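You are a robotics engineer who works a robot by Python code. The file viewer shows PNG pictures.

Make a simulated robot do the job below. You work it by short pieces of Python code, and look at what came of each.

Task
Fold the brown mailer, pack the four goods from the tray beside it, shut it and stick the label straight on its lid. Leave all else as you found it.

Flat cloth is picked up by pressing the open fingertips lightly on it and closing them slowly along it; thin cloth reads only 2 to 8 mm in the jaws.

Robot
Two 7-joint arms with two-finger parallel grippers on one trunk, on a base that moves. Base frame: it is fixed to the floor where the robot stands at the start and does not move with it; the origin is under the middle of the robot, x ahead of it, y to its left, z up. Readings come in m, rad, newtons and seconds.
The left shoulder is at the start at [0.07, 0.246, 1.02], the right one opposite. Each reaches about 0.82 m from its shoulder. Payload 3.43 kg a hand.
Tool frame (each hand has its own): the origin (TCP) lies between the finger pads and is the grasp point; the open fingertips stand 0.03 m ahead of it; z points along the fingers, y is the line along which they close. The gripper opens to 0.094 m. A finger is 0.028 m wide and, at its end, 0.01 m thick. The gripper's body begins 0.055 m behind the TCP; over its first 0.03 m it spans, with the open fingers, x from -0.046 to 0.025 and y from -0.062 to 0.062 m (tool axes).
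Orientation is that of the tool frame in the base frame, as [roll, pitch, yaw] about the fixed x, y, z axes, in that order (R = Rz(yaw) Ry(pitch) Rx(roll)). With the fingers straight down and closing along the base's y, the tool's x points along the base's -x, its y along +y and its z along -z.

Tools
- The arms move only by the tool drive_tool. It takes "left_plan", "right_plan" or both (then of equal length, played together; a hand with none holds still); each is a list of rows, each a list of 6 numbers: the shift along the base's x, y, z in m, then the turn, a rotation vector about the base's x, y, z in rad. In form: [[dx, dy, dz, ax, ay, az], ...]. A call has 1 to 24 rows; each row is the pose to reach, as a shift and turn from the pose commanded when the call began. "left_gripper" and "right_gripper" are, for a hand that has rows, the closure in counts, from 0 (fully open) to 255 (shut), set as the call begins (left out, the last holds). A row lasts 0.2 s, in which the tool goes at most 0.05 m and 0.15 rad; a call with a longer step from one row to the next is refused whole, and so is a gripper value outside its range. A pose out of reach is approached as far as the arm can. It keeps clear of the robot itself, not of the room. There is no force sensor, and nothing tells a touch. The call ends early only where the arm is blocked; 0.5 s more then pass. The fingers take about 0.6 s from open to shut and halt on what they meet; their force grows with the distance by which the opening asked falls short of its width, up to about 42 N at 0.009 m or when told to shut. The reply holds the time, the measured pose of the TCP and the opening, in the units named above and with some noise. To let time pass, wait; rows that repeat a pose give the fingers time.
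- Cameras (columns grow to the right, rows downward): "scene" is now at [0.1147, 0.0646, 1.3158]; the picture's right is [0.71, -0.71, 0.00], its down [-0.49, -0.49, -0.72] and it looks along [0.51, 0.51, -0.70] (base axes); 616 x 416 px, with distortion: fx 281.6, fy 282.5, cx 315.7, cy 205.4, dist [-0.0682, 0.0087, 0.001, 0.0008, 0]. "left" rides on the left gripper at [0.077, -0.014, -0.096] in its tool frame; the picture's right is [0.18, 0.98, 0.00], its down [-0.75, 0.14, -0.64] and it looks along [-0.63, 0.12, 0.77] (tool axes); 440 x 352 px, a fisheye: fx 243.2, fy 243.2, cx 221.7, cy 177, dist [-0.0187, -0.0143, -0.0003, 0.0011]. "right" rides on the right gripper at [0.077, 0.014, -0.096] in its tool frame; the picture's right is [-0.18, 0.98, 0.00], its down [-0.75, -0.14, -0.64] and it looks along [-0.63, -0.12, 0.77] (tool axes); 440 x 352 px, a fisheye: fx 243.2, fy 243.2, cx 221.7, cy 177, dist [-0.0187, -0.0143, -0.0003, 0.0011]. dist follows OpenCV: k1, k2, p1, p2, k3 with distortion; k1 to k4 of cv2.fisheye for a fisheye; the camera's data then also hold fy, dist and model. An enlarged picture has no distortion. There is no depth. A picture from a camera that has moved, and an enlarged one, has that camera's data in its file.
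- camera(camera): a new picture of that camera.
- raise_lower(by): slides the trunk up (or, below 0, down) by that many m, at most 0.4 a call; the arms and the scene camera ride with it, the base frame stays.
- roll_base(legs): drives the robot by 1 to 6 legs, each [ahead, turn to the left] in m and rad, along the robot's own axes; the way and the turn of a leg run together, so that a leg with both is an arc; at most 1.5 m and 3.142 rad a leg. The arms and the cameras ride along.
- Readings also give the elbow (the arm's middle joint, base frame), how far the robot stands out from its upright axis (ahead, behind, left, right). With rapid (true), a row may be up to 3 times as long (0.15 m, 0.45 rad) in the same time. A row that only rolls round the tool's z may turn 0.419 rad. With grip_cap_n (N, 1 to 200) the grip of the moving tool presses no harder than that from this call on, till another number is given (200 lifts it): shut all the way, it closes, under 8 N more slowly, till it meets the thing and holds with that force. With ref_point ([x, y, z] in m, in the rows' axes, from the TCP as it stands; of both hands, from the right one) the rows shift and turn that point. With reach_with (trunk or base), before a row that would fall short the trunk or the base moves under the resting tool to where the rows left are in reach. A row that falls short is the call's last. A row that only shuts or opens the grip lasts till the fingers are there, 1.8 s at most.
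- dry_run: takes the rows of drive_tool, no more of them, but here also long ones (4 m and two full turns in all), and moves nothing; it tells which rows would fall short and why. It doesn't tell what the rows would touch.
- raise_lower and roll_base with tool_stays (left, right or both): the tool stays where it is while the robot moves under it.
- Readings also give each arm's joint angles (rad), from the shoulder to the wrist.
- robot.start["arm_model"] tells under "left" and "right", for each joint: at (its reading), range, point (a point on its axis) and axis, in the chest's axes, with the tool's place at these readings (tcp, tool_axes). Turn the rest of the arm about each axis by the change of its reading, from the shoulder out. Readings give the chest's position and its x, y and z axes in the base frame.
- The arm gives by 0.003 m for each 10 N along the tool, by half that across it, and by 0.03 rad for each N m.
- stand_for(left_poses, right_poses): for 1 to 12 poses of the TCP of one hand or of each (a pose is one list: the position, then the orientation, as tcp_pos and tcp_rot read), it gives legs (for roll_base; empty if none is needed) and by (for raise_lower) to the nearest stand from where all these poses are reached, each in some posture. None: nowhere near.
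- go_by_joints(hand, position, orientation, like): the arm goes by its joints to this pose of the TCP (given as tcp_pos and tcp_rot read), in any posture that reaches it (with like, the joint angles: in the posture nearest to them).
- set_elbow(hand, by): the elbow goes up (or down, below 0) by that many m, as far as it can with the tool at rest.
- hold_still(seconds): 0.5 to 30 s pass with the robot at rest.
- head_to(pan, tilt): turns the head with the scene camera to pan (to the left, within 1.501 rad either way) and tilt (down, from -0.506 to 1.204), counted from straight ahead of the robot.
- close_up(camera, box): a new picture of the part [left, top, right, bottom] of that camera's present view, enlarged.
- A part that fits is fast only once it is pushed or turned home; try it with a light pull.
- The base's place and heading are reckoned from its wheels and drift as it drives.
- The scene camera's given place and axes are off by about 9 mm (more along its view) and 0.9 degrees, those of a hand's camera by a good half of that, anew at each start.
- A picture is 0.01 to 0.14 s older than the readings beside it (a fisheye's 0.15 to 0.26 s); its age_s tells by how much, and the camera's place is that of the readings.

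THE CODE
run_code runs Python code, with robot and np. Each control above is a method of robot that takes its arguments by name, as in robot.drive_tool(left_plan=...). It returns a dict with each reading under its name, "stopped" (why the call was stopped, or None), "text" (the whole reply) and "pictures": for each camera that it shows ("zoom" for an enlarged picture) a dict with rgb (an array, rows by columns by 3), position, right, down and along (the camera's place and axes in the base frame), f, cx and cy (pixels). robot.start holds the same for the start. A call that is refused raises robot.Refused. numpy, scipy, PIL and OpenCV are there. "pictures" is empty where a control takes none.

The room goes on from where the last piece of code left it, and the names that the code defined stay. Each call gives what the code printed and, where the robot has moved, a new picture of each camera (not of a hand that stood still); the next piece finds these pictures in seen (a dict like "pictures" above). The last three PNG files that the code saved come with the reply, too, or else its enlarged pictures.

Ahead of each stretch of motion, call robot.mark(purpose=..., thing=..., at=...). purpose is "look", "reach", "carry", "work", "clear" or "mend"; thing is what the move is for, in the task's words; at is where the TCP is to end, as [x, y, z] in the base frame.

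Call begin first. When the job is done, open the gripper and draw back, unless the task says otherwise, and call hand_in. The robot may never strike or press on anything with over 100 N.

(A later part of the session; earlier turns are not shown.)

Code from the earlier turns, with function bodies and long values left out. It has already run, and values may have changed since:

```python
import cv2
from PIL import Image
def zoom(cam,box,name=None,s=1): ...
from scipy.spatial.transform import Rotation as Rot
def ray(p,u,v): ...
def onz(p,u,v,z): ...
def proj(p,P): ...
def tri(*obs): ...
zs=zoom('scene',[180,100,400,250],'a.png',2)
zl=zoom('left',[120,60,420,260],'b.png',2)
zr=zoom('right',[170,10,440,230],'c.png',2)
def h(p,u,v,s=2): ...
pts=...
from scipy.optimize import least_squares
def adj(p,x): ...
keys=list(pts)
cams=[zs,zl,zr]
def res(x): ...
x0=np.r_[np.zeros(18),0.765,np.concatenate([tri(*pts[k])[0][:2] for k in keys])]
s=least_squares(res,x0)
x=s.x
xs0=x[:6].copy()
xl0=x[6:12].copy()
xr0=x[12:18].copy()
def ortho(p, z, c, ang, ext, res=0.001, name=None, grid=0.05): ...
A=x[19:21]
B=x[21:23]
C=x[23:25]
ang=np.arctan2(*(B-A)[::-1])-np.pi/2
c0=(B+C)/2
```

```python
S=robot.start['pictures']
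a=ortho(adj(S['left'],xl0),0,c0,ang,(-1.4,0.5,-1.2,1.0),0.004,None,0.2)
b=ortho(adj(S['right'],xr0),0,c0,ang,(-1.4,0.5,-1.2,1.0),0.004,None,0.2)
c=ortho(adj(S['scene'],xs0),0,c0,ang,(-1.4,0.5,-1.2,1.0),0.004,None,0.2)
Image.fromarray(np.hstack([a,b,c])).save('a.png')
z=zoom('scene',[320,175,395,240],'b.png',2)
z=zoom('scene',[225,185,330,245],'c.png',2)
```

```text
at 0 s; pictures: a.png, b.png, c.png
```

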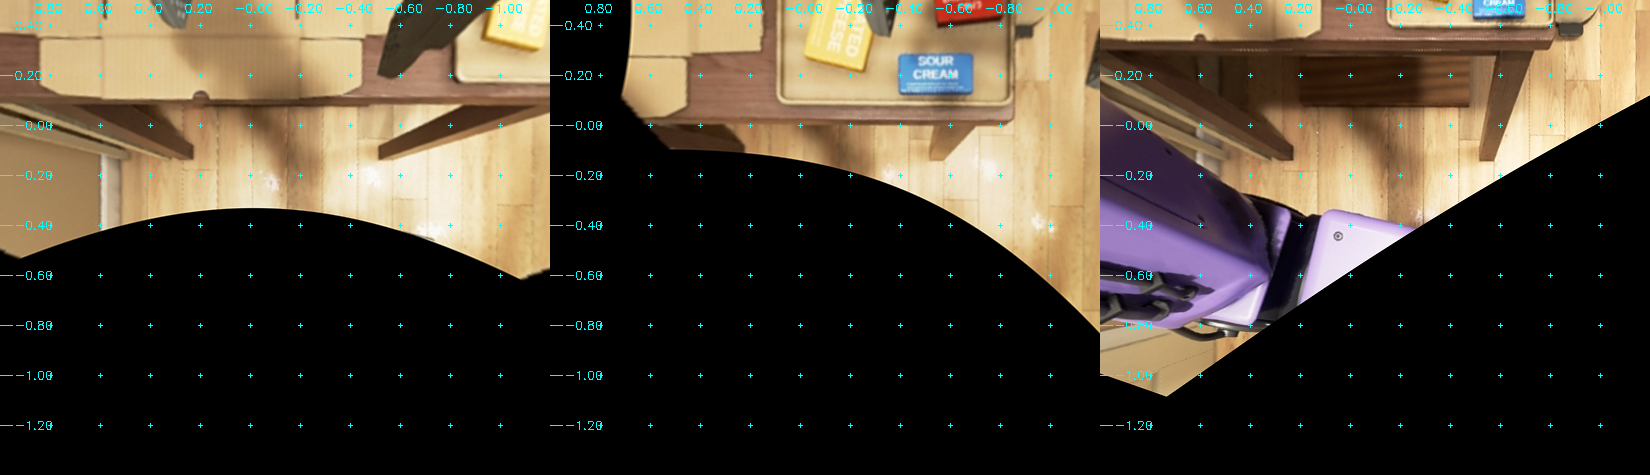

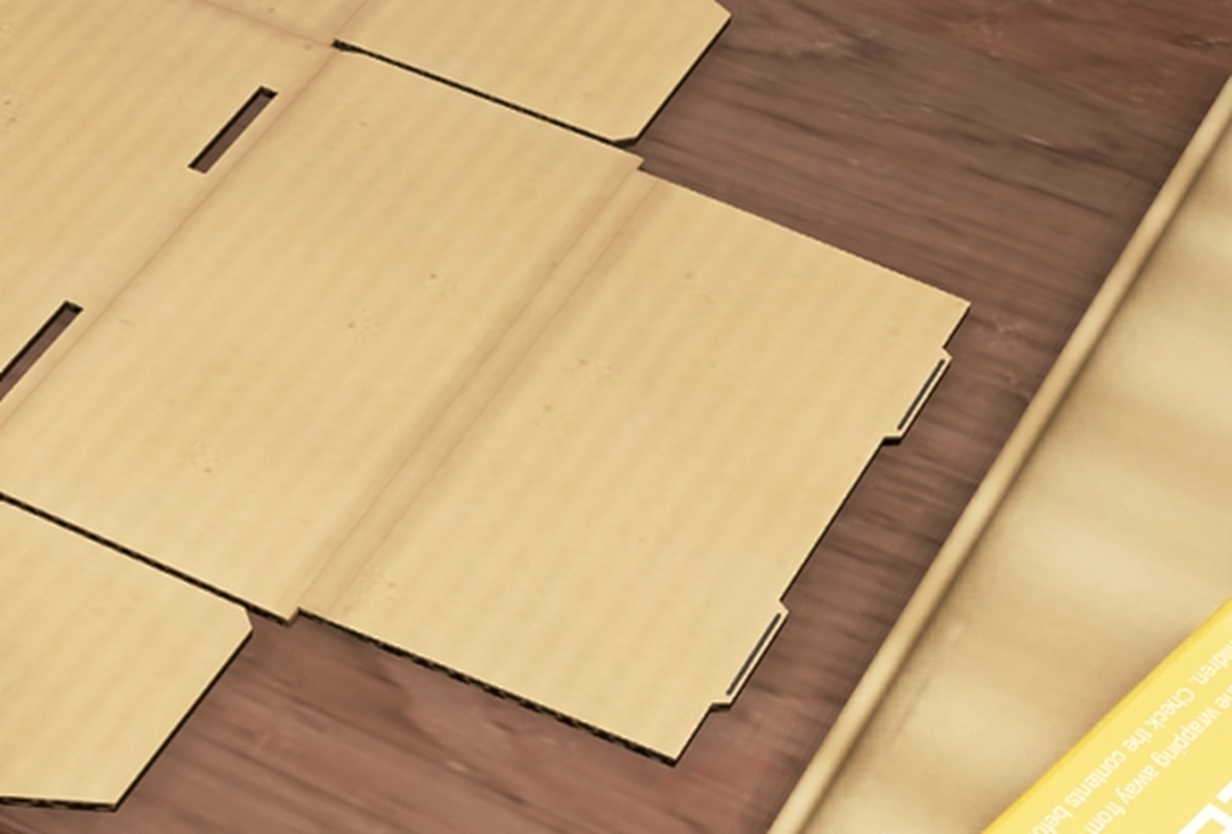

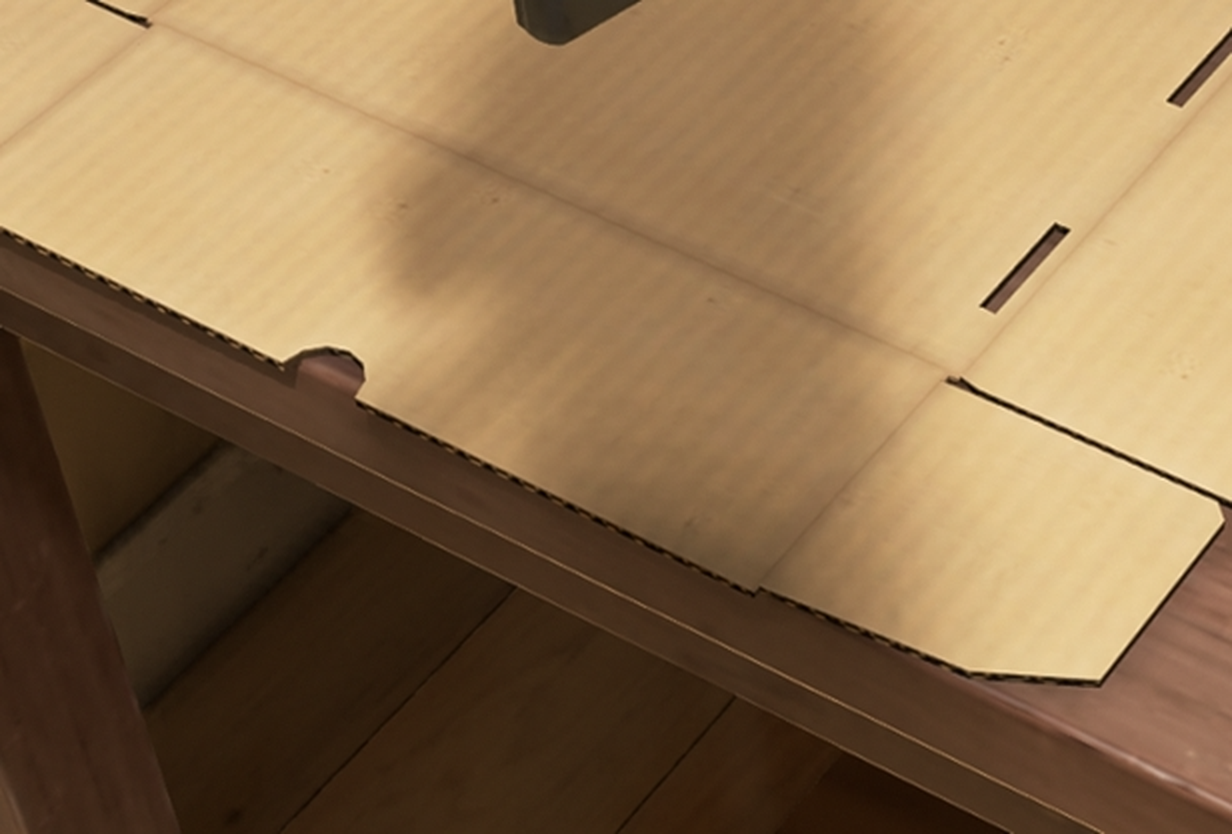

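```python
AM=robot.start['arm_model']
def rv(v): return Rot.from_rotvec(v).as_matrix()
def Rx(a): return rv([np.radians(a),0,0])
def Ry(a): return rv([0,np.radians(a),0])
def Rz(a): return rv([0,0,np.radians(a)])
def _rod(a,t):
    K=np.array([[0,-a[2],a[1]],[a[2],0,-a[0]],[-a[1],a[0],0]]);return np.eye(3)+np.sin(t)*K+(1-np.cos(t))*K@K
M={h_:dict(at=np.array(m['at']),P=np.array(m['point']),A=np.array(m['axis'])/np.linalg.norm(m['axis'],axis=1)[:,None],tcp=np.array(m['tcp']),R=np.array(m['tool_axes']).T,rng=np.array(m['range'])) for h_,m in AM.items()}
def fk(hand,q):
    m=M[hand];R=np.eye(3);t=np.zeros(3);Ps=[];As=[]
    for i in range(7):
        p=R@m['P'][i]+t;a=R@m['A'][i];Ps.append(p);As.append(a)
        Q=_rod(a,q[i]-m['at'][i]);R=Q@R;t=Q@(t-p)+p
    return R@m['tcp']+t,R@m['R'],np.array(Ps),np.array(As)
def ik(hand,p,R,q0,it=80):
    q=np.array(q0,float);rng=M[hand]['rng']
    for k in range(it):
        x,Rc,Ps,As=fk(hand,q)
        e=np.r_[p-x,0.3*Rot.from_matrix(R@Rc.T).as_rotvec()]
        if np.linalg.norm(e)<2e-4: return q,0
        J=np.vstack([np.cross(As,x-Ps).T,0.3*As.T])
        W=np.ones(7)
        for _ in range(3):
            Jw=J*W; dq=W*(Jw.T@np.linalg.solve(Jw@Jw.T+4e-4*np.eye(6),e))
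            bad=((q+dq>rng[:,1]-0.03)&(dq>0))|((q+dq<rng[:,0]+0.03)&(dq<0))
            if not bad.any(): break
            W[bad]=0.02
        dq*=min(1,0.3/np.abs(dq).max()); q=np.clip(q+dq,rng[:,0]+0.02,rng[:,1]-0.02)
    return q,np.linalg.norm(e)
def sols(hand,p,R,n=40,seed=0):
    g=np.random.default_rng(seed);rng=M[hand]['rng'];out=[]
    for i in range(n):
        q,e=ik(hand,p,R,g.uniform(rng[:,0],rng[:,1]))
        if e==0: out.append(q)
    return out
def tool(z,x):
    z=np.array(z,float);z/=np.linalg.norm(z);x=np.array(x,float);x-=z*(x@z);x/=np.linalg.norm(x);return np.stack([x,np.cross(z,x),z],1)
DOWN=tool([0,0,-1],[-1,0,0])
# left hand: front pinch, robot 0.62 behind and 0.10 right of the blank's centre
for xs_ in ([0,1,0],[0,-1,0]):
  for ch in (1.02,1.15):
    print('camera',xs_,'chest',ch)
    out=sols('left',np.array([0.42,0.14,0.756-ch]),tool([1,0,0],xs_),30)
    for q in sorted(out,key=lambda q:(np.sign(q[5]),q[0])): print('  ',q.round(2),fk('left',q)[2][3].round(2))
```

```text
camera [0, 1, 0] chest 1.02
   [ 0.83  0.89  1.28  2.24  2.82 -1.92  0.92] [ 0.22  0.45 -0.14]
   [ 1.49  0.52  0.63  2.24 -2.64 -2.53  1.71] [ 0.33  0.37 -0.04]
   [ 1.52  0.49  0.6   2.24 -2.57 -2.56  1.77] [ 0.33  0.37 -0.04]
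   [ 1.88 -0.34  0.25  2.24 -1.65 -2.6   2.67] [0.34 0.14 0.05]
   [ 2.81  2.55 -0.7   2.24  2.07 -1.02  0.24] [ 0.01  0.39 -0.24]
   [ 2.81  2.55 -0.7   2.24  2.07 -1.02  0.24] [ 0.01  0.39 -0.24]
   [ 2.9   2.47 -0.79  2.24  2.15 -1.13  0.3 ] [ 0.03  0.41 -0.24]
   [-0.43  0.48  2.55  2.24 -1.64  0.87  2.84] [-0.02  0.37 -0.25]
   [-0.27  0.65  2.39  2.25 -1.61  1.09  2.83] [ 0.03  0.41 -0.24]
   [ 0.74  0.9   1.38  2.24 -1.57  1.86  2.81] [ 0.2   0.46 -0.15]
   [ 1.58  0.41  0.54  2.24 -1.48  2.65  2.86] [ 0.34  0.35 -0.02]
   [ 1.62  0.33  0.5   2.24 -1.46  2.72  2.88] [ 0.35  0.33 -0.01]
   [ 1.86 -0.28  0.26  2.24 -0.73  2.65 -2.7 ] [0.34 0.16 0.05]
   [ 1.86 -0.29  0.26  2.24 -0.72  2.65 -2.69] [0.34 0.16 0.05]
   [ 1.88 -0.34  0.25  2.24 -0.64  2.6  -2.61] [0.34 0.14 0.05]
camera [0, 1, 0] chest 1.15
   [-0.33  0.44  2.44  1.79  1.62 -0.95  0.69] [ 0.01  0.35 -0.26]
   [ 0.7   0.68  1.2   1.79  2.73 -1.92  1.2 ] [ 0.22  0.41 -0.19]
   [ 1.19  0.32  0.56  1.79 -2.66 -2.49  1.91] [ 0.32  0.32 -0.13]
   [ 1.32  0.07  0.35  1.79 -2.18 -2.67  2.3 ] [ 0.34  0.26 -0.1 ]
   [ 1.4  -0.38  0.04  1.79 -1.72 -2.56  2.64] [ 0.33  0.14 -0.07]
   [-0.38  0.37  2.52  1.79 -2.09  0.87 -2.91] [-0.01  0.34 -0.26]
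   [-0.38  0.38  2.52  1.79 -2.08  0.87 -2.91] [-0.01  0.34 -0.26]
   [-0.35  0.41  2.48  1.79 -2.05  0.92 -2.94] [-0.    0.35 -0.26]
   [-0.31  0.45  2.43  1.79 -2.01  0.97 -2.97] [ 0.01  0.36 -0.26]
   [-0.29  0.48  2.39  1.79 -1.99  1.   -2.98] [ 0.01  0.36 -0.26]
   [ 1.36 -0.09  0.24  1.79 -1.11  2.69 -2.95] [ 0.35  0.21 -0.09]
   [ 1.36 -0.09  0.23  1.79 -1.1   2.69 -2.94] [ 0.35  0.21 -0.09]
   [ 1.39 -0.25  0.13  1.79 -0.86  2.64 -2.75] [ 0.34  0.17 -0.08]
camera [0, -1, 0] chest 1.02
   [-0.4   0.52  2.52  2.24  1.99 -0.92 -2.96] [-0.01  0.37 -0.25]
   [-0.3   0.62  2.41  2.24  2.09 -1.06 -2.88] [ 0.02  0.4  -0.24]
   [-0.17  0.73  2.28  2.24  2.2  -1.21 -2.79] [ 0.05  0.42 -0.23]
   [-0.12  0.76  2.23  2.24  2.24 -1.26 -2.76] [ 0.06  0.43 -0.23]
   [ 0.06  0.84  2.05  2.24  2.35 -1.41 -2.66] [ 0.1   0.44 -0.21]
   [ 1.39  0.62  0.73  2.24 -2.84 -2.4  -1.63] [ 0.31  0.4  -0.07]
   [ 1.72  0.13  0.4   2.24 -1.94 -2.83 -0.75] [0.36 0.27 0.02]
   [ 1.83 -0.16  0.3   2.24 -1.7  -2.75 -0.52] [0.35 0.19 0.04]
   [-0.26  0.66  2.37  2.24 -1.61  1.11 -0.31] [ 0.03  0.41 -0.24]
   [-0.12  0.76  2.23  2.24 -1.6   1.26 -0.32] [ 0.06  0.43 -0.23]
   [ 0.56  0.92  1.55  2.24 -1.57  1.75 -0.33] [ 0.18  0.46 -0.17]
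   [ 0.72  0.91  1.39  2.24 -1.57  1.85 -0.33] [ 0.2   0.46 -0.15]
   [ 0.74  0.9   1.38  2.24 -1.57  1.86 -0.33] [ 0.2   0.46 -0.15]
   [ 0.78  0.9   1.34  2.24 -1.57  1.89 -0.33] [ 0.21  0.45 -0.15]
   [ 0.8   0.9   1.32  2.24 -1.56  1.9  -0.33] [ 0.21  0.45 -0.15]
   [ 1.83 -0.16  0.3   2.24 -0.95  2.75  0.23] [0.35 0.19 0.04]
   [ 1.88 -0.35  0.24  2.24 -0.61  2.59  0.56] [0.33 0.14 0.05]
   [ 2.86  2.5  -0.74  2.24 -1.62  1.08 -0.31] [ 0.02  0.4  -0.24]
   [ 2.93  2.44 -0.82  2.24 -1.61  1.17 -0.32] [ 0.04  0.42 -0.23]
camera [0, -1, 0] chest 1.15
   [-0.19  0.56  2.26  1.79  1.84 -1.13 -2.42] [ 0.04  0.38 -0.26]
   [-0.18  0.57  2.25  1.79  1.85 -1.14 -2.42] [ 0.04  0.38 -0.26]
   [ 0.16  0.71  1.84  1.79  2.2  -1.47 -2.28] [ 0.12  0.41 -0.23]
   [ 0.36  0.73  1.61  1.79  2.38 -1.63 -2.18] [ 0.15  0.42 -0.22]
   [ 0.38  0.73  1.58  1.79  2.4  -1.65 -2.17] [ 0.16  0.42 -0.22]
   [ 0.5   0.72  1.44  1.79  2.52 -1.75 -2.09] [ 0.18  0.42 -0.21]
   [ 1.13  0.4   0.65  1.79 -2.84 -2.39 -1.39] [ 0.31  0.34 -0.14]
   [ 1.36 -0.09  0.23  1.79 -1.95 -2.69 -0.66] [ 0.35  0.21 -0.09]
   [ 1.38 -0.17  0.18  1.79 -1.87 -2.67 -0.6 ] [ 0.34  0.19 -0.08]
   [-0.15  0.59  2.21  1.79 -1.9   1.17  0.09] [ 0.05  0.39 -0.25]
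   [ 0.32  0.73  1.65  1.79 -1.75  1.6  -0.01] [ 0.15  0.42 -0.22]
   [ 0.56  0.72  1.37  1.79 -1.69  1.8  -0.04] [ 0.19  0.41 -0.2 ]
   [ 0.6   0.71  1.32  1.79 -1.68  1.83 -0.04] [ 0.2   0.41 -0.2 ]
   [ 0.66  0.7   1.25  1.79 -1.67  1.88 -0.05] [ 0.21  0.41 -0.2 ]
   [ 0.7   0.69  1.2   1.79 -1.66  1.92 -0.05] [ 0.22  0.41 -0.19]
   [ 1.25  0.23  0.47  1.79 -1.41  2.57 -0.02] [ 0.33  0.3  -0.12]
   [ 1.25  0.22  0.47  1.79 -1.41  2.57 -0.02] [ 0.33  0.3  -0.12]
   [ 1.25  0.22  0.47  1.79 -1.41  2.58 -0.02] [ 0.33  0.3  -0.11]
   [ 1.34  0.    0.3   1.79 -1.22  2.69  0.11] [ 0.35  0.24 -0.09]
at 0 s; pictures: none, as the robot has not moved
```

```python
st=dict(robot.start)
def eul(r): return Rot.from_euler('xyz',r).as_matrix()
def toe(R): return Rot.from_matrix(R).as_euler('xyz').tolist()
def cur(hand): return np.array(st[hand+'_tcp_pos']),eul(st[hand+'_tcp_rot'])
def row(p0,R0,p,R): return [float(v) for v in np.r_[np.array(p)-p0,Rot.from_matrix(R@R0.T).as_rotvec()]]
p0,R0=cur('left')
Rd=tool([0,0,-1],[0,1,0]); Rf=tool([1,0,0],[0,1,0])
for x_ in (0.42,0.36,0.32):
    r=robot.dry_run(left_plan=[row(p0,R0,[0.42,0.3,0.92],Rd),row(p0,R0,[0.42,0.2,0.88],Rf),row(p0,R0,[x_,0.14,0.8],Rf)])
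    print(x_,r['text'])
for x_ in (0.38,0.34,0.30):
    r=robot.stand_for(left_poses=[[x_,0.14,0.756]+toe(Rf)])
    print(x_,r['text'])
```

```text
0.42 left hand would fall short: row 2, 3 (row 2: the arm would meet the robot's body; short by 0.099 m and 1.588 rad; another posture of the arm reaches the last pose; with reach_with the robot looks for a place from which the rows are in reach)
0.36 left hand would fall short: row 2, 3 (row 2: the arm would meet the robot's body; short by 0.099 m and 1.588 rad; another posture of the arm reaches the last pose; with reach_with the robot looks for a place from which the rows are in reach)
0.32 left hand would fall short: row 2, 3 (row 2: the arm would meet the robot's body; short by 0.099 m and 1.588 rad; another posture of the arm reaches the last pose; with reach_with the robot looks for a place from which the rows are in reach)
0.38 legs: []
by: 0.0
0.34 legs: []
by: 0.0
0.3 legs: []
by: 0.0
at 0 s; pictures: scene
```

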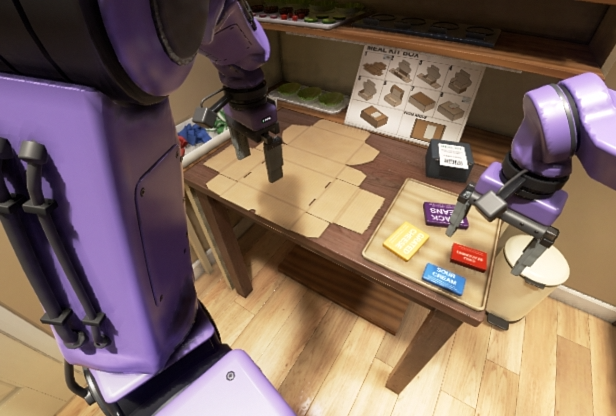

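```python
def show(hand,p,R,ch=1.02,n=24,sg=None):
    out=sols(hand,np.array(p)-[0,0,ch],R,n)
    out=[q for q in out if sg is None or np.sign(q[5])==sg]
    for q in sorted(out,key=lambda q:(np.sign(q[5]),fk(hand,q)[2][3][2])): print('  ',q.round(2),fk(hand,q)[2][3].round(2))
print('drag'); show('right',[0.53,0.03,0.785],DOWN,1.08,30)
for cx in (1,-1):
    R1=Rx(-18)@tool([0,1,0],[cx,0,0]); R2=Rx(-18)@Ry(-115)@tool([0,1,0],[cx,0,0])
    print('ear',cx); show('right',[0.61,-0.07,0.88],R1,1.08,30,1)
    print('ear up',cx); show('right',[0.54,-0.05,0.93],R2,1.08,30,1)
print('left down'); show('left',[0.42,0.14,0.82],tool([0,0,-1],[0,1,0]),1.08,30,-1)
print('left over'); show('left',[0.45,0.14,0.81],Ry(30)@tool([0,0,-1],[0,1,0]),1.08,30,-1)
```

```text
drag
   [ 1.11  0.09  1.9   1.22 -1.42 -2.04  1.71] [ 0.34 -0.24 -0.12]
   [ 1.12  0.09  1.89  1.21 -1.41 -2.03  1.71] [ 0.34 -0.24 -0.12]
   [ 1.5   0.11  1.34  1.21 -1.08 -1.59  1.58] [ 0.36 -0.25 -0.03]
   [ 1.56  0.09  1.26  1.21 -1.03 -1.52  1.55] [ 0.36 -0.24 -0.01]
   [ 1.82 -0.05  0.87  1.22 -0.69 -1.22  1.36] [ 0.35 -0.21  0.05]
   [ 1.82 -0.06  0.86  1.21 -0.67 -1.21  1.35] [ 0.35 -0.21  0.05]
   [ 1.83 -0.06  0.86  1.21 -0.67 -1.21  1.35] [ 0.35 -0.21  0.05]
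   [ 1.84 -0.07  0.84  1.21 -0.65 -1.19  1.33] [ 0.35 -0.2   0.06]
   [ 1.84 -0.07  0.83  1.21 -0.64 -1.19  1.33] [ 0.35 -0.2   0.06]
   [ 1.86 -0.09  0.79  1.21 -0.59 -1.16  1.3 ] [ 0.35 -0.2   0.06]
   [ 1.98 -0.24  0.57  1.21 -0.29 -1.03  1.11] [ 0.33 -0.16  0.09]
   [ 2.05 -0.36  0.4   1.22 -0.01 -0.97  0.94] [ 0.32 -0.13  0.1 ]
   [ 0.76 -0.17  2.47  1.21 -0.59  2.45  2.92] [ 0.28 -0.18 -0.19]
   [ 1.23  0.12  1.73  1.22  0.6   1.9  -2.68] [ 0.35 -0.25 -0.09]
   [ 1.44  0.12  1.44  1.21  1.    1.66 -2.53] [ 0.36 -0.25 -0.04]
   [ 1.44  0.12  1.43  1.21  1.    1.66 -2.53] [ 0.36 -0.25 -0.04]
   [ 1.5   0.11  1.35  1.21  1.12  1.59 -2.5 ] [ 0.36 -0.25 -0.03]
   [ 1.58  0.08  1.23  1.21  1.27  1.5  -2.47] [ 0.36 -0.24 -0.01]
   [ 1.8  -0.03  0.91  1.21  1.73  1.24 -2.45] [ 0.36 -0.21  0.05]
   [ 2.   -0.27  0.52  1.21  2.39  1.01 -2.62] [ 0.33 -0.15  0.09]
ear 1
   [ 0.82 -0.37 -2.55  1.14 -0.37  2.52 -0.95] [ 0.29 -0.16 -0.17]
   [ 0.83 -0.38 -2.52  1.14 -0.42  2.54 -0.97] [ 0.29 -0.15 -0.17]
   [ 0.92  0.49  2.3   1.14  1.71  1.42 -0.21] [ 0.29 -0.36 -0.14]
   [ 0.99  0.54  2.16  1.14  1.85  1.36 -0.22] [ 0.3  -0.37 -0.13]
   [ 1.14  0.6   1.89  1.14  2.14  1.25 -0.28] [ 0.31 -0.39 -0.1 ]
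   [ 1.85  0.33  0.49  1.14 -2.72  1.3  -0.97] [ 0.35 -0.33  0.05]
   [ 1.86  0.3   0.45  1.14 -2.68  1.32 -1.  ] [ 0.35 -0.32  0.05]
   [ 1.88  0.27  0.39  1.14 -2.62  1.36 -1.04] [ 0.35 -0.31  0.06]
   [ 1.89  0.24  0.34  1.14 -2.58  1.38 -1.06] [ 0.35 -0.31  0.06]
ear up 1
   [ 0.75  0.6   2.45  1.6   1.58  1.33 -1.89] [ 0.26 -0.39 -0.17]
   [ 0.98  0.76  2.1   1.6   1.95  1.11 -1.93] [ 0.27 -0.43 -0.11]
   [ 1.18  0.81  1.83  1.6   2.21  1.   -2.02] [ 0.28 -0.44 -0.08]
   [ 1.22  0.82  1.78  1.6   2.26  0.98 -2.04] [ 0.28 -0.44 -0.07]
   [ 1.24  0.82  1.75  1.6   2.29  0.97 -2.05] [ 0.28 -0.44 -0.07]
   [ 2.02  0.59  0.67  1.6  -2.84  0.96 -2.8 ] [ 0.31 -0.39  0.09]
   [ 2.03  0.58  0.66  1.6  -2.82  0.97 -2.81] [ 0.31 -0.39  0.09]
   [ 2.03  0.58  0.65  1.6  -2.82  0.97 -2.82] [ 0.31 -0.39  0.09]
   [ 2.08  0.51  0.55  1.6  -2.7   1.02 -2.91] [ 0.31 -0.37  0.11]
   [ 2.22 -0.29 -0.21  1.6  -2.07  1.85  2.78] [ 0.31 -0.17  0.15]
   [ 2.24 -0.14 -0.08  1.6  -2.13  1.68  2.86] [ 0.31 -0.21  0.16]
   [ 2.24 -0.14 -0.07  1.6  -2.14  1.68  2.86] [ 0.31 -0.21  0.16]
ear -1
   [1.39 0.62 1.43 1.14 2.6  1.16 2.69] [ 0.32 -0.39 -0.05]
   [ 1.86  0.3   0.43  1.14 -2.67  1.33  2.13] [ 0.35 -0.32  0.06]
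   [ 1.88  0.27  0.39  1.14 -2.62  1.36  2.11] [ 0.35 -0.31  0.06]
   [ 1.89 -0.21 -0.32  1.14 -2.07  1.88  1.77] [ 0.35 -0.2   0.06]
   [ 1.92  0.12  0.16  1.14 -2.42  1.5   1.98] [ 0.35 -0.28  0.07]
ear up -1
   [0.78 0.63 2.41 1.6  1.63 1.3  1.26] [ 0.26 -0.4  -0.16]
   [0.8  0.64 2.38 1.6  1.67 1.28 1.25] [ 0.26 -0.4  -0.16]
   [0.98 0.76 2.1  1.6  1.95 1.11 1.21] [ 0.27 -0.43 -0.11]
   [1.18 0.81 1.83 1.6  2.21 1.   1.12] [ 0.28 -0.44 -0.08]
   [1.31 0.83 1.66 1.6  2.37 0.95 1.05] [ 0.28 -0.44 -0.05]
   [ 2.06  0.54  0.59  1.6  -2.75  1.    0.27] [ 0.31 -0.38  0.1 ]
   [ 2.18  0.31  0.33  1.6  -2.45  1.2   0.03] [ 0.31 -0.33  0.14]
   [ 2.24 -0.15 -0.08  1.6  -2.13  1.69 -0.28] [ 0.31 -0.21  0.16]
left down
   [ 0.61  0.58  2.39  2.07 -1.09 -2.69  0.57] [ 0.23  0.39 -0.2 ]
   [ 0.86  0.74  2.12  2.07 -1.18 -2.29  0.38] [ 0.25  0.42 -0.14]
   [ 0.87  0.75  2.1   2.07 -1.18 -2.27  0.38] [ 0.25  0.42 -0.14]
   [ 0.97  0.79  2.    2.07 -1.19 -2.17  0.34] [ 0.26  0.43 -0.12]
   [ 1.42  0.85  1.53  2.07 -1.18 -1.78  0.21] [ 0.28  0.44 -0.03]
   [-1.1   2.48 -2.28  2.07 -1.07 -1.24  0.  ] [0.29 0.41 0.09]
   [ 2.04  0.66  0.86  2.07 -1.07 -1.23 -0.  ] [0.29 0.41 0.09]
   [-1.06  2.51 -2.33  2.07 -1.05 -1.18 -0.02] [0.3 0.4 0.1]
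   [ 2.13  0.59  0.76  2.07 -1.03 -1.13 -0.05] [0.29 0.39 0.12]
   [ 2.2   0.52  0.68  2.07 -0.98 -1.03 -0.11] [0.29 0.37 0.14]
   [ 2.36  0.3   0.49  2.07 -0.77 -0.78 -0.33] [0.29 0.32 0.18]
   [ 2.46  0.1   0.37  2.07 -0.47 -0.61 -0.62] [0.27 0.26 0.21]
   [ 2.55 -0.23  0.22  2.07  0.28 -0.53 -1.26] [0.25 0.17 0.22]
   [ 2.55 -0.22  0.22  2.07  0.25 -0.53 -1.24] [0.25 0.18 0.22]
left over
   [ 1.08  0.55  1.94  1.5  -0.53 -2.57  0.42] [ 0.31  0.37 -0.11]
   [ 1.14  0.57  1.86  1.5  -0.55 -2.47  0.34] [ 0.31  0.38 -0.1 ]
   [ 1.15  0.57  1.84  1.5  -0.56 -2.45  0.32] [ 0.31  0.38 -0.1 ]
   [ 1.16  0.58  1.82  1.5  -0.56 -2.43  0.31] [ 0.31  0.38 -0.1 ]
   [ 1.19  0.58  1.79  1.5  -0.56 -2.39  0.28] [ 0.31  0.38 -0.09]
   [ 1.2   0.58  1.77  1.5  -0.56 -2.38  0.27] [ 0.31  0.38 -0.09]
   [ 1.69  0.53  1.11  1.5  -0.44 -1.84 -0.16] [0.33 0.37 0.02]
   [ 1.89  0.4   0.8   1.5  -0.28 -1.64 -0.38] [0.34 0.34 0.07]
   [ 2.11  0.08  0.38  1.5   0.15 -1.42 -0.77] [0.33 0.26 0.13]
   [ 2.15 -0.02  0.27  1.5   0.29 -1.4  -0.87] [0.33 0.23 0.13]
   [ 2.15 -0.03  0.27  1.5   0.29 -1.4  -0.88] [0.33 0.23 0.13]
at 0 s; pictures: none, as the robot has not moved
```

```python
from scipy.spatial.transform import Slerp
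def follow(hand,q0,poses,ch=1.02,step=0.1,verbose=True,k=0.05):
    q=np.array(q0,float);rng=M[hand]['rng'];mid=rng.mean(1);half=(rng[:,1]-rng[:,0])/2
    p,R=fk(hand,q)[:2];p=p+[0,0,ch]
    for P,Q in poses:
        P=np.array(P,float);w=Rot.from_matrix(Q@R.T).as_rotvec();n=int(max(np.linalg.norm(P-p)/0.02,np.linalg.norm(w)/step))+1;worst=0;jump=0
        for i in range(1,n+1):
            x,Rc,Ps,As=fk(hand,q);J=np.vstack([np.cross(As,x-Ps).T,0.3*As.T]);N=np.eye(7)-np.linalg.pinv(J)@J
            u=(q-mid)/half
            qn,e=ik(hand,p+(P-p)*i/n-[0,0,ch],rv(w*i/n)@R,q-k*N@(u**5*4))
            jump=max(jump,np.abs(qn-q).max());q=qn;worst=max(worst,e)
        p,R=P,Q
        if verbose: print('  ',q.round(2),(fk(hand,q)[2][3]+[0,0,ch]).round(2),'err %.3f jump %.2f'%(worst,jump))
    return q
qL,e=ik('left',np.array([0.36,0.2,0.92-1.02]),Rf,[0.6,0.8,1.45,2.2,-1.6,1.8,2.8]);print(qL,e,fk('left',qL)[2][3])
for R_ in (Rz(-15)@Rf,Rz(-15)@Ry(30)@Rf):
    qL,e=ik('left',np.array([0.40,0.22,0.88-1.02]),R_,[0.6,0.8,1.45,2.2,-1.6,1.8,2.7]);print(qL,e,fk('left',qL)[2][3])
    for t in np.linspace(0,1,7):
        q=np.array(st['left_joint angles'])*(1-t)+qL*t;f=fk('left',q);print('    ',(f[0]+[0,0,1.02]).round(2),(f[2][3]+[0,0,1.02]).round(2))
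for yaw in (0,-15):
    print(yaw)
    R1=Rz(yaw)@Rf; H=np.array([0.47,0.14,0.756]);P=np.array([0.40,0.14,0.756])
    follow('left',qL,[(P-[0.06,0,0],R1)]+[(H+Ry(a)@(P-H),Ry(a)@R1) for a in (0,30,60,90,120)])
```

```text
[ 1.038   1.0659  1.2322  2.4933 -1.6378  2.0683  2.6501] 0.09778688157421994 [ 0.2067  0.486  -0.0919]
[ 1.9415  0.636   0.1767  2.4933 -1.7471  2.4665  2.982 ] 0.07461787010933076 [0.3005 0.4139 0.0584]
     [0.35 0.47 1.  ] [0.14 0.23 1.3 ]
     [0.39 0.49 0.89] [0.19 0.26 1.28]
     [0.44 0.47 0.8 ] [0.23 0.3  1.25]
     [0.47 0.38 0.74] [0.27 0.33 1.22]
     [0.46 0.26 0.74] [0.29 0.36 1.17]
     [0.43 0.2  0.79] [0.3  0.39 1.12]
     [0.4  0.2  0.84] [0.3  0.41 1.08]
[1.4332 1.5786 1.4979 2.4933 0.3612 0.8326 2.4313] 0.07794946537669802 [ 0.0967  0.5359 -0.0057]
     [0.35 0.47 1.  ] [0.14 0.23 1.3 ]
     [0.39 0.36 0.83] [0.21 0.3  1.27]
     [0.38 0.21 0.74] [0.26 0.37 1.2 ]
     [0.37 0.1  0.74] [0.27 0.43 1.13]
     [0.41 0.06 0.79] [0.24 0.48 1.06]
     [0.45 0.12 0.84] [0.18 0.52 1.02]
     [0.47 0.24 0.86] [0.1  0.54 1.01]
0
   [ 0.71  0.9   1.17  2.36 -1.89  2.15  2.63] [0.19 0.46 0.86] err 0.038 jump 0.46
   [ 0.85  0.89  1.22  2.28 -1.64  2.01  2.77] [0.22 0.45 0.88] err 0.000 jump 0.07
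   [ 1.08  0.95  1.42  2.49 -0.7   1.9   2.62] [0.24 0.46 0.93] err 0.013 jump 0.18
   [1.26 0.95 1.73 2.37 0.27 1.87 2.37] [0.25 0.46 0.97] err 0.013 jump 0.20
   [1.41 0.77 1.74 1.9  0.79 2.05 2.  ] [0.3  0.43 0.99] err 0.000 jump 0.11
   [1.57 0.47 1.46 1.25 1.12 2.32 1.52] [0.34 0.35 1.02] err 0.000 jump 0.12
-15
   [ 0.94  1.05  0.94  2.4  -1.77  1.78  2.98] [0.19 0.49 0.91] err 0.034 jump 1.59
   [ 1.7   0.21  0.28  2.31 -1.64  2.74  2.98] [0.36 0.3  1.03] err 0.013 jump 0.50
   [ 0.41  1.12  2.06  2.49 -0.48  1.22  2.63] [0.14 0.5  0.89] err 0.025 jump 2.04
   [1.06 1.12 1.92 2.41 0.52 1.46 2.37] [0.21 0.5  0.96] err 0.024 jump 0.20
   [1.3  0.9  1.85 1.94 1.03 1.77 2.03] [0.27 0.45 0.97] err 0.000 jump 0.11
   [1.47 0.6  1.6  1.31 1.3  2.14 1.64] [0.32 0.38 1.  ] err 0.000 jump 0.12
at 0 s; pictures: none, as the robot has not moved
```

```python
CH=1.14
for P_,R_ in (([0.40,0.2,0.84],Rf),([0.42,0.24,0.88],Ry(35)@Rf)):
    qL,e=ik('left',np.array(P_)-[0,0,CH],R_,[0.6,0.8,1.45,2.2,-1.6,1.8,2.7]);print(qL,e,fk('left',qL)[2][3])
    for t in np.linspace(0,1,7):
        q=np.array(st['left_joint angles'])*(1-t)+qL*t;f=fk('left',q);print('    ',(f[0]+[0,0,CH]).round(2),(f[2][3]+[0,0,CH]).round(2))
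qL,e=ik('left',np.array([0.40,0.2,0.84])-[0,0,CH],Rf,[0.6,0.8,1.45,2.2,-1.6,1.8,2.7])
for yaw in (0,10):
  for hx in (0.46,0.51):
    print(yaw,hx)
    R1=Rz(yaw)@Rf; H=np.array([hx,0.14,0.756]);P=np.array([hx-0.07,0.14,0.756])
    follow('left',qL,[(P-[0.05,0,0],R1)]+[(H+Ry(a)@(P-H),Ry(a)@R1) for a in (0,30,60,90,120)],CH)
```

```text
[ 1.5392  0.4691  0.3523  2.215  -1.6709  2.7206  2.9334] 0 [ 0.3318  0.3679 -0.036 ]
     [0.35 0.47 1.12] [0.14 0.23 1.42]
     [0.42 0.49 1.01] [0.21 0.26 1.4 ]
     [0.48 0.45 0.9 ] [0.27 0.28 1.35]
     [0.51 0.35 0.83] [0.31 0.3  1.3 ]
     [0.49 0.24 0.81] [0.33 0.32 1.23]
     [0.45 0.18 0.84] [0.34 0.35 1.17]
     [0.4  0.2  0.84] [0.33 0.37 1.1 ]
[ 1.0013  1.3883  1.4774  2.4933 -0.4235  1.3075  2.8185] 0.012282255654494808 [ 0.1372  0.5255 -0.0462]
     [0.35 0.47 1.12] [0.14 0.23 1.42]
     [0.38 0.38 0.93] [0.23 0.29 1.38]
     [0.35 0.24 0.8 ] [0.29 0.35 1.3 ]
     [0.32 0.11 0.78] [0.3  0.41 1.21]
     [0.35 0.06 0.81] [0.27 0.46 1.13]
     [0.4  0.11 0.84] [0.21 0.5  1.09]
     [0.43 0.24 0.87] [0.14 0.53 1.09]
0 0.46
   [ 0.92  0.54  0.76  1.93 -1.94  2.59  2.74] [0.26 0.38 0.97] err 0.000 jump 0.12
   [ 1.02  0.51  0.76  1.87 -1.69  2.41  2.94] [0.28 0.37 0.99] err 0.000 jump 0.09
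   [ 0.86  0.9   1.29  2.27 -0.94  1.73  2.86] [0.22 0.45 1.  ] err 0.001 jump 0.33
   [ 0.94  0.92  1.65  2.26 -0.01  1.66  2.49] [0.23 0.46 1.02] err 0.000 jump 0.16
   [1.1  0.75 1.76 1.86 0.61 1.86 2.06] [0.28 0.42 1.04] err 0.000 jump 0.13
   [1.28 0.44 1.56 1.17 0.99 2.15 1.57] [0.33 0.34 1.06] err 0.000 jump 0.14
0 0.51
   [ 1.09  0.45  0.67  1.87 -1.68  2.51  2.93] [0.3  0.36 0.99] err 0.000 jump 0.09
   [ 0.96  0.57  0.94  1.82 -1.57  2.19  2.98] [0.27 0.38 0.98] err 0.020 jump 0.23
   [ 0.28  0.82  2.    2.16 -0.86  1.41  2.6 ] [0.14 0.44 0.94] err 0.014 jump 1.02
   [ 0.61  0.77  2.08  2.1  -0.1   1.73  2.16] [0.21 0.43 0.96] err 0.000 jump 0.14
   [0.97 0.61 1.98 1.64 0.43 2.01 1.82] [0.29 0.39 1.01] err 0.000 jump 0.10
   [1.27 0.23 1.65 0.77 0.8  2.29 1.29] [0.35 0.28 1.06] err 0.000 jump 0.21
10 0.46
   [ 0.73  0.56  1.    1.88 -2.05  2.67  2.56] [0.23 0.38 0.94] err 0.000 jump 0.15
   [ 0.83  0.54  1.    1.83 -1.78  2.48  2.76] [0.25 0.37 0.95] err 0.000 jump 0.09
   [ 0.93  0.75  1.23  2.21 -1.    2.08  2.72] [0.25 0.42 0.99] err 0.000 jump 0.13
   [ 0.94  0.79  1.65  2.2  -0.2   1.99  2.37] [0.25 0.43 1.01] err 0.000 jump 0.14
   [1.09 0.65 1.76 1.81 0.38 2.12 1.97] [0.29 0.4  1.03] err 0.000 jump 0.11
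   [1.29 0.35 1.53 1.12 0.78 2.31 1.47] [0.34 0.32 1.06] err 0.000 jump 0.14
10 0.51
   [ 0.94  0.48  0.87  1.83 -1.78  2.63  2.72] [0.27 0.36 0.97] err 0.000 jump 0.11
   [ 0.99  0.47  0.92  1.75 -1.52  2.38  2.94] [0.28 0.36 0.98] err 0.000 jump 0.10
   [ 1.02  0.73  1.26  2.1  -0.81  1.92  2.8 ] [0.26 0.42 1.01] err 0.000 jump 0.12
   [ 1.03  0.75  1.64  2.05 -0.06  1.86  2.37] [0.27 0.42 1.02] err 0.000 jump 0.13
   [1.18 0.57 1.71 1.6  0.47 2.03 1.92] [0.31 0.38 1.05] err 0.000 jump 0.11
   [1.35 0.14 1.43 0.69 0.84 2.3  1.25] [0.35 0.26 1.07] err 0.000 jump 0.23
at 0 s; pictures: none, as the robot has not moved
```

```python
def upd(r):
    for k,v in r.items():
        if k not in('pictures','text'): st[k]=v
    if r.get('stopped'): print('STOPPED:',r['stopped'])
    return r
Rfi=tool([1,0,0],[0,-1,0])
qL,e=ik('left',np.array([0.44,0.2,0.89])-[0,0,CH],Rfi,[0.7,0.8,1.3,2.2,-1.6,1.9,-0.3]);print(qL,e,fk('left',qL)[2][3])
lo=[]
for t in np.linspace(0,1,9):
    q=np.array(st['left_joint angles'])*(1-t)+qL*t;f=fk('left',q);lo.append(f[0][2]+CH);print('    ',(f[0]+[0,0,CH]).round(2),f[1][:,2].round(2),(f[2][3]+[0,0,CH]).round(2))
```

```text
[ 0.8829  1.1185  1.3033  2.3006 -1.4554  1.7054 -0.1277] 0 [ 0.1826  0.494  -0.1026]
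     [0.35 0.47 1.12] [ 0.  0. -1.] [0.14 0.23 1.42]
     [0.39 0.44 0.98] [-0.14  0.06 -0.99] [0.22 0.27 1.39]
     [0.39 0.37 0.85] [-0.15  0.01 -0.99] [0.27 0.31 1.34]
     [0.36 0.26 0.76] [-0.07 -0.17 -0.98] [0.31 0.34 1.27]
     [0.35 0.15 0.73] [ 0.09 -0.44 -0.89] [0.32 0.38 1.2 ]
     [0.35 0.07 0.75] [ 0.34 -0.64 -0.69] [0.31 0.41 1.14]
     [0.39 0.05 0.8 ] [ 0.64 -0.64 -0.42] [0.28 0.44 1.08]
     [0.43 0.1  0.85] [ 0.9  -0.39 -0.19] [0.23 0.47 1.05]
     [0.44 0.2  0.89] [ 1.  0. -0.] [0.18 0.49 1.04]
at 0 s; pictures: none, as the robot has not moved
```

```python
robot.mark(purpose='reach',thing='brown mailer',at=[0.44,0.2,0.89])
r=upd(robot.raise_lower(by=0.12));print(r['text'])
try:
    r=upd(robot.go_by_joints(hand='left',position=[0.44,0.2,0.89],orientation=toe(Rfi),like=qL.tolist()));print(r['text'])
except robot.Refused as e: print('refused',e)
```

```text
time_s: 2.2
left_tcp_pos: [0.3528, 0.4704, 1.1203]
left_tcp_rot: [-3.141, 0.0, 3.14]
left_width: 0.0941
left_joint angles: [2.96, -0.124, -0.791, 1.962, 0.621, -1.358, -0.49]
left_elbow: [0.1385, 0.2308, 1.4213]
right_tcp_pos: [0.4836, 0.0746, 1.0978]
right_tcp_rot: [3.141, 0.001, 3.14]
right_width: 0.0942
right_joint angles: [2.197, -0.023, 1.201, 1.23, 1.735, 1.78, -2.597]
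right_elbow: [0.3084, -0.2131, 1.3037]
trunk travel left (down, up): [-0.72, 0.12]
robot x, y, heading: [-0.001, -0.0012, 0.002]
stands out: [0.541, 0.272, 0.532, 0.309]
chest position: [-0.0005, -0.0003, 1.1403]
chest axes: [[1.0, 0.0, -0.0003], [0.0, 1.0, -0.0002], [0.0003, 0.0002, 1.0]]
head pan, tilt: [0.785, 0.771]
time_s: 6.6
left_tcp_pos: [0.4403, 0.2007, 0.8892]
left_tcp_rot: [-1.568, 0.0, -1.569]
left_width: 0.0941
left_joint angles: [0.944, 1.11, 1.239, 2.3, -1.457, 1.737, -0.127]
left_elbow: [0.1893, 0.4927, 1.0406]
right_tcp_pos: [0.4831, 0.0762, 1.0995]
right_tcp_rot: [3.141, 0.001, 3.14]
right_width: 0.0942
right_joint angles: [2.199, -0.023, 1.201, 1.229, 1.735, 1.784, -2.599]
right_elbow: [0.3117, -0.2139, 1.3012]
trunk travel left (down, up): [-0.72, 0.12]
robot x, y, heading: [-0.001, -0.0012, 0.002]
stands out: [0.541, 0.272, 0.561, 0.309]
chest position: [0.0006, -0.0007, 1.1388]
chest axes: [[1.0, 0.0, -0.0002], [0.0, 1.0, -0.0002], [0.0002, 0.0002, 1.0]]
head pan, tilt: [0.785, 0.771]
at 7 s; pictures: scene, right, left
```

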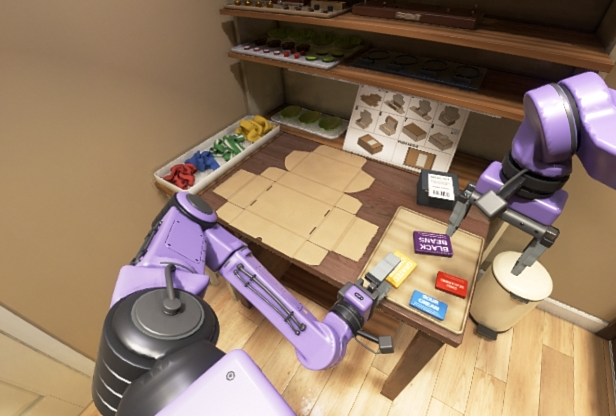

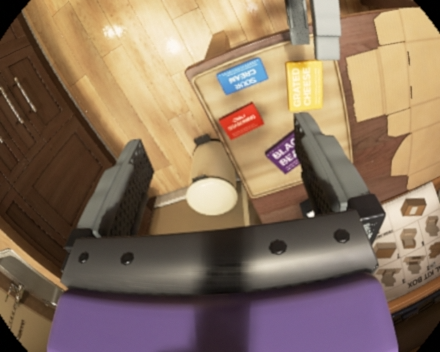

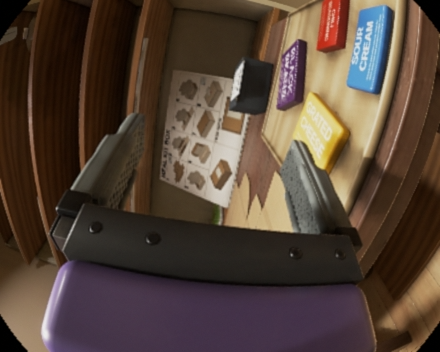

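```python
S1={k:dict(v) for k,v in seen.items()}
zs1=zoom('scene',[150,90,480,340],'a.png',2)
robot.mark(purpose='look',thing='floor and wall beside the table',at=st['left_tcp_pos'])
r=upd(robot.head_to(pan=1.5,tilt=0.771))
```

```text
at 8 s; pictures: scene, a.png
```

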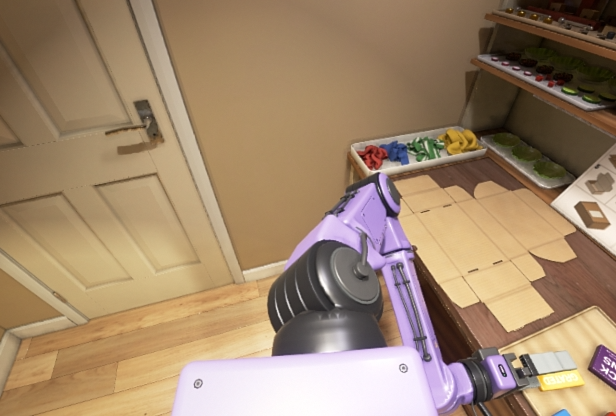

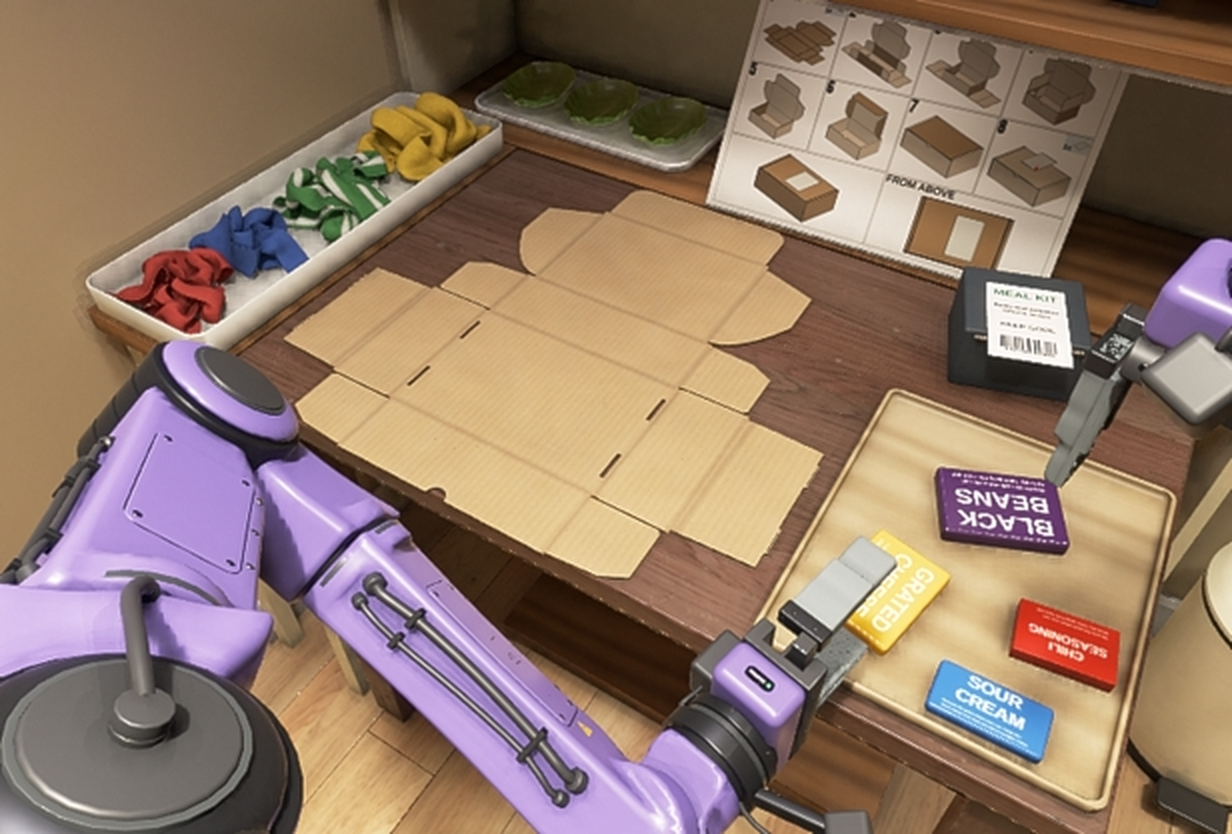

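```python
S2=seen['scene']
def loc(P,c=None,a=None):
    c=c0 if c is None else c; a=ang if a is None else a
    P=np.array(P,float);d=P[:2]-c[:2];return np.r_[np.cos(a)*d[0]+np.sin(a)*d[1],-np.sin(a)*d[0]+np.cos(a)*d[1],P[2:]]
def glob(P,c=None,a=None):
    c=c0 if c is None else c; a=ang if a is None else a
    return np.r_[c[0]+np.cos(a)*P[0]-np.sin(a)*P[1],c[1]+np.sin(a)*P[0]+np.cos(a)*P[1],P[2:]]
for uv in [(244,282),(283,274),(235,283),(88,320),(20,340),(3,390)]: print(uv,loc(onz(S2,*uv,0)))
def onplane(p,u,v,P0,n):
    o,d=ray(p,u,v);return o+d*((np.array(P0)-o)@n)/(d@n)
ey=np.array([-np.sin(ang),np.cos(ang),0])
for uv in [(150,122),(107,132)]: print(loc(onplane(S2,*uv,glob([0,0.5,0]),ey)))
for uv in [(349,152),(368,186)]: print(loc(onz(S2,*uv,0.755)))
```

```text
(244, 282) [-0.7212  0.533   0.    ]
(283, 274) [-0.4939  0.5193  0.    ]
(235, 283) [-0.772   0.5415  0.    ]
(88, 320) [-1.57    0.5381  0.    ]
(20, 340) [-1.9124  0.5166  0.    ]
(3, 390) [-1.9013  0.2746  0.    ]
[-0.8333  0.5     1.0337]
[-0.9635  0.5     1.0248]
[-0.1345  0.5427  0.755 ]
[-0.1526  0.3112  0.755 ]
at 8 s; pictures: none, as the robot has not moved
```

```python
T=glob([-0.58,-0.11]); x_,y_,h_=st['robot x, y, heading']
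b=np.arctan2(T[1]-y_,T[0]-x_); d=np.hypot(T[1]-y_,T[0]-x_)
print(T,np.degrees(b),d)
robot.mark(purpose='reach',thing='brown mailer',at=glob([-0.14,0.09,0.89]).tolist())
upd(robot.head_to(pan=0.12,tilt=0.95))
r=upd(robot.roll_base(legs=[[0,float(b-h_)],[float(d),0],[0,float(ang-b)]]));print(r['text'])
```

```text
[-0.0102  0.3709] 91.41103133008241 0.3722178900296156
time_s: 19.7
left_tcp_pos: [0.3857, 0.6686, 0.8885]
left_tcp_rot: [-1.567, 0.0, -1.349]
left_width: 0.0941
left_joint angles: [0.948, 1.107, 1.237, 2.299, -1.457, 1.742, -0.129]
left_elbow: [0.0781, 0.9009, 1.0417]
right_tcp_pos: [0.4562, 0.5563, 1.0994]
right_tcp_rot: [3.139, 0.001, -2.926]
right_width: 0.0942
right_joint angles: [2.197, -0.023, 1.201, 1.227, 1.733, 1.784, -2.601]
right_elbow: [0.3487, 0.2362, 1.3005]
trunk travel left (down, up): [-0.719, 0.121]
robot x, y, heading: [0.0018, 0.3762, 0.22]
stands out: [0.541, 0.272, 0.561, 0.309]
chest position: [0.0017, 0.3776, 1.1394]
chest axes: [[0.9761, 0.2175, -0.0001], [-0.2175, 0.9761, -0.0004], [0.0, 0.0004, 1.0]]
head pan, tilt: [0.119, 0.949]
at 20 s; pictures: scene, right, left
```

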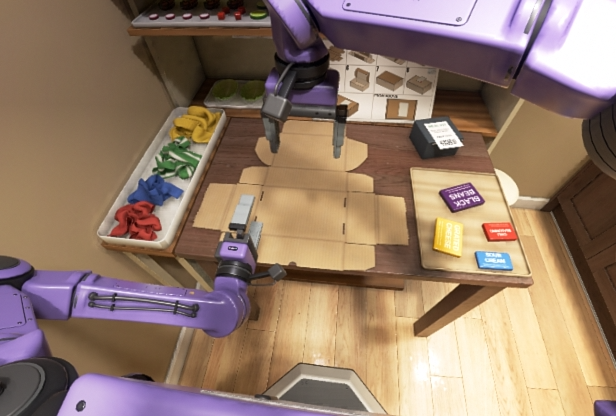

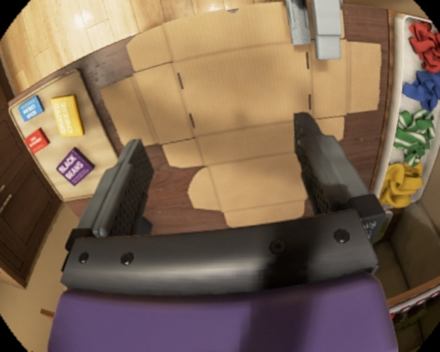

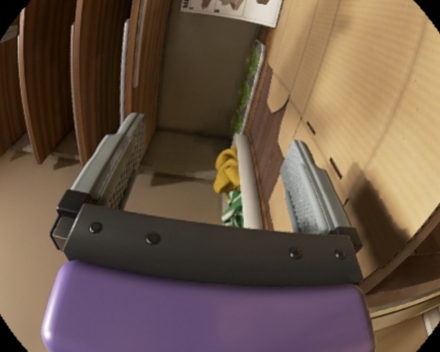

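```python
st1=dict(st)
S3={k:dict(v) for k,v in seen.items()}
zs3=zoom('scene',[185,112,420,278],'a.png',2)
zr3=zoom('right',[95,0,385,235],'b.png',2)
zl3=zoom('left',[250,30,420,240],'c.png',2)
```

```text
at 20 s; pictures: a.png, b.png, c.png
```

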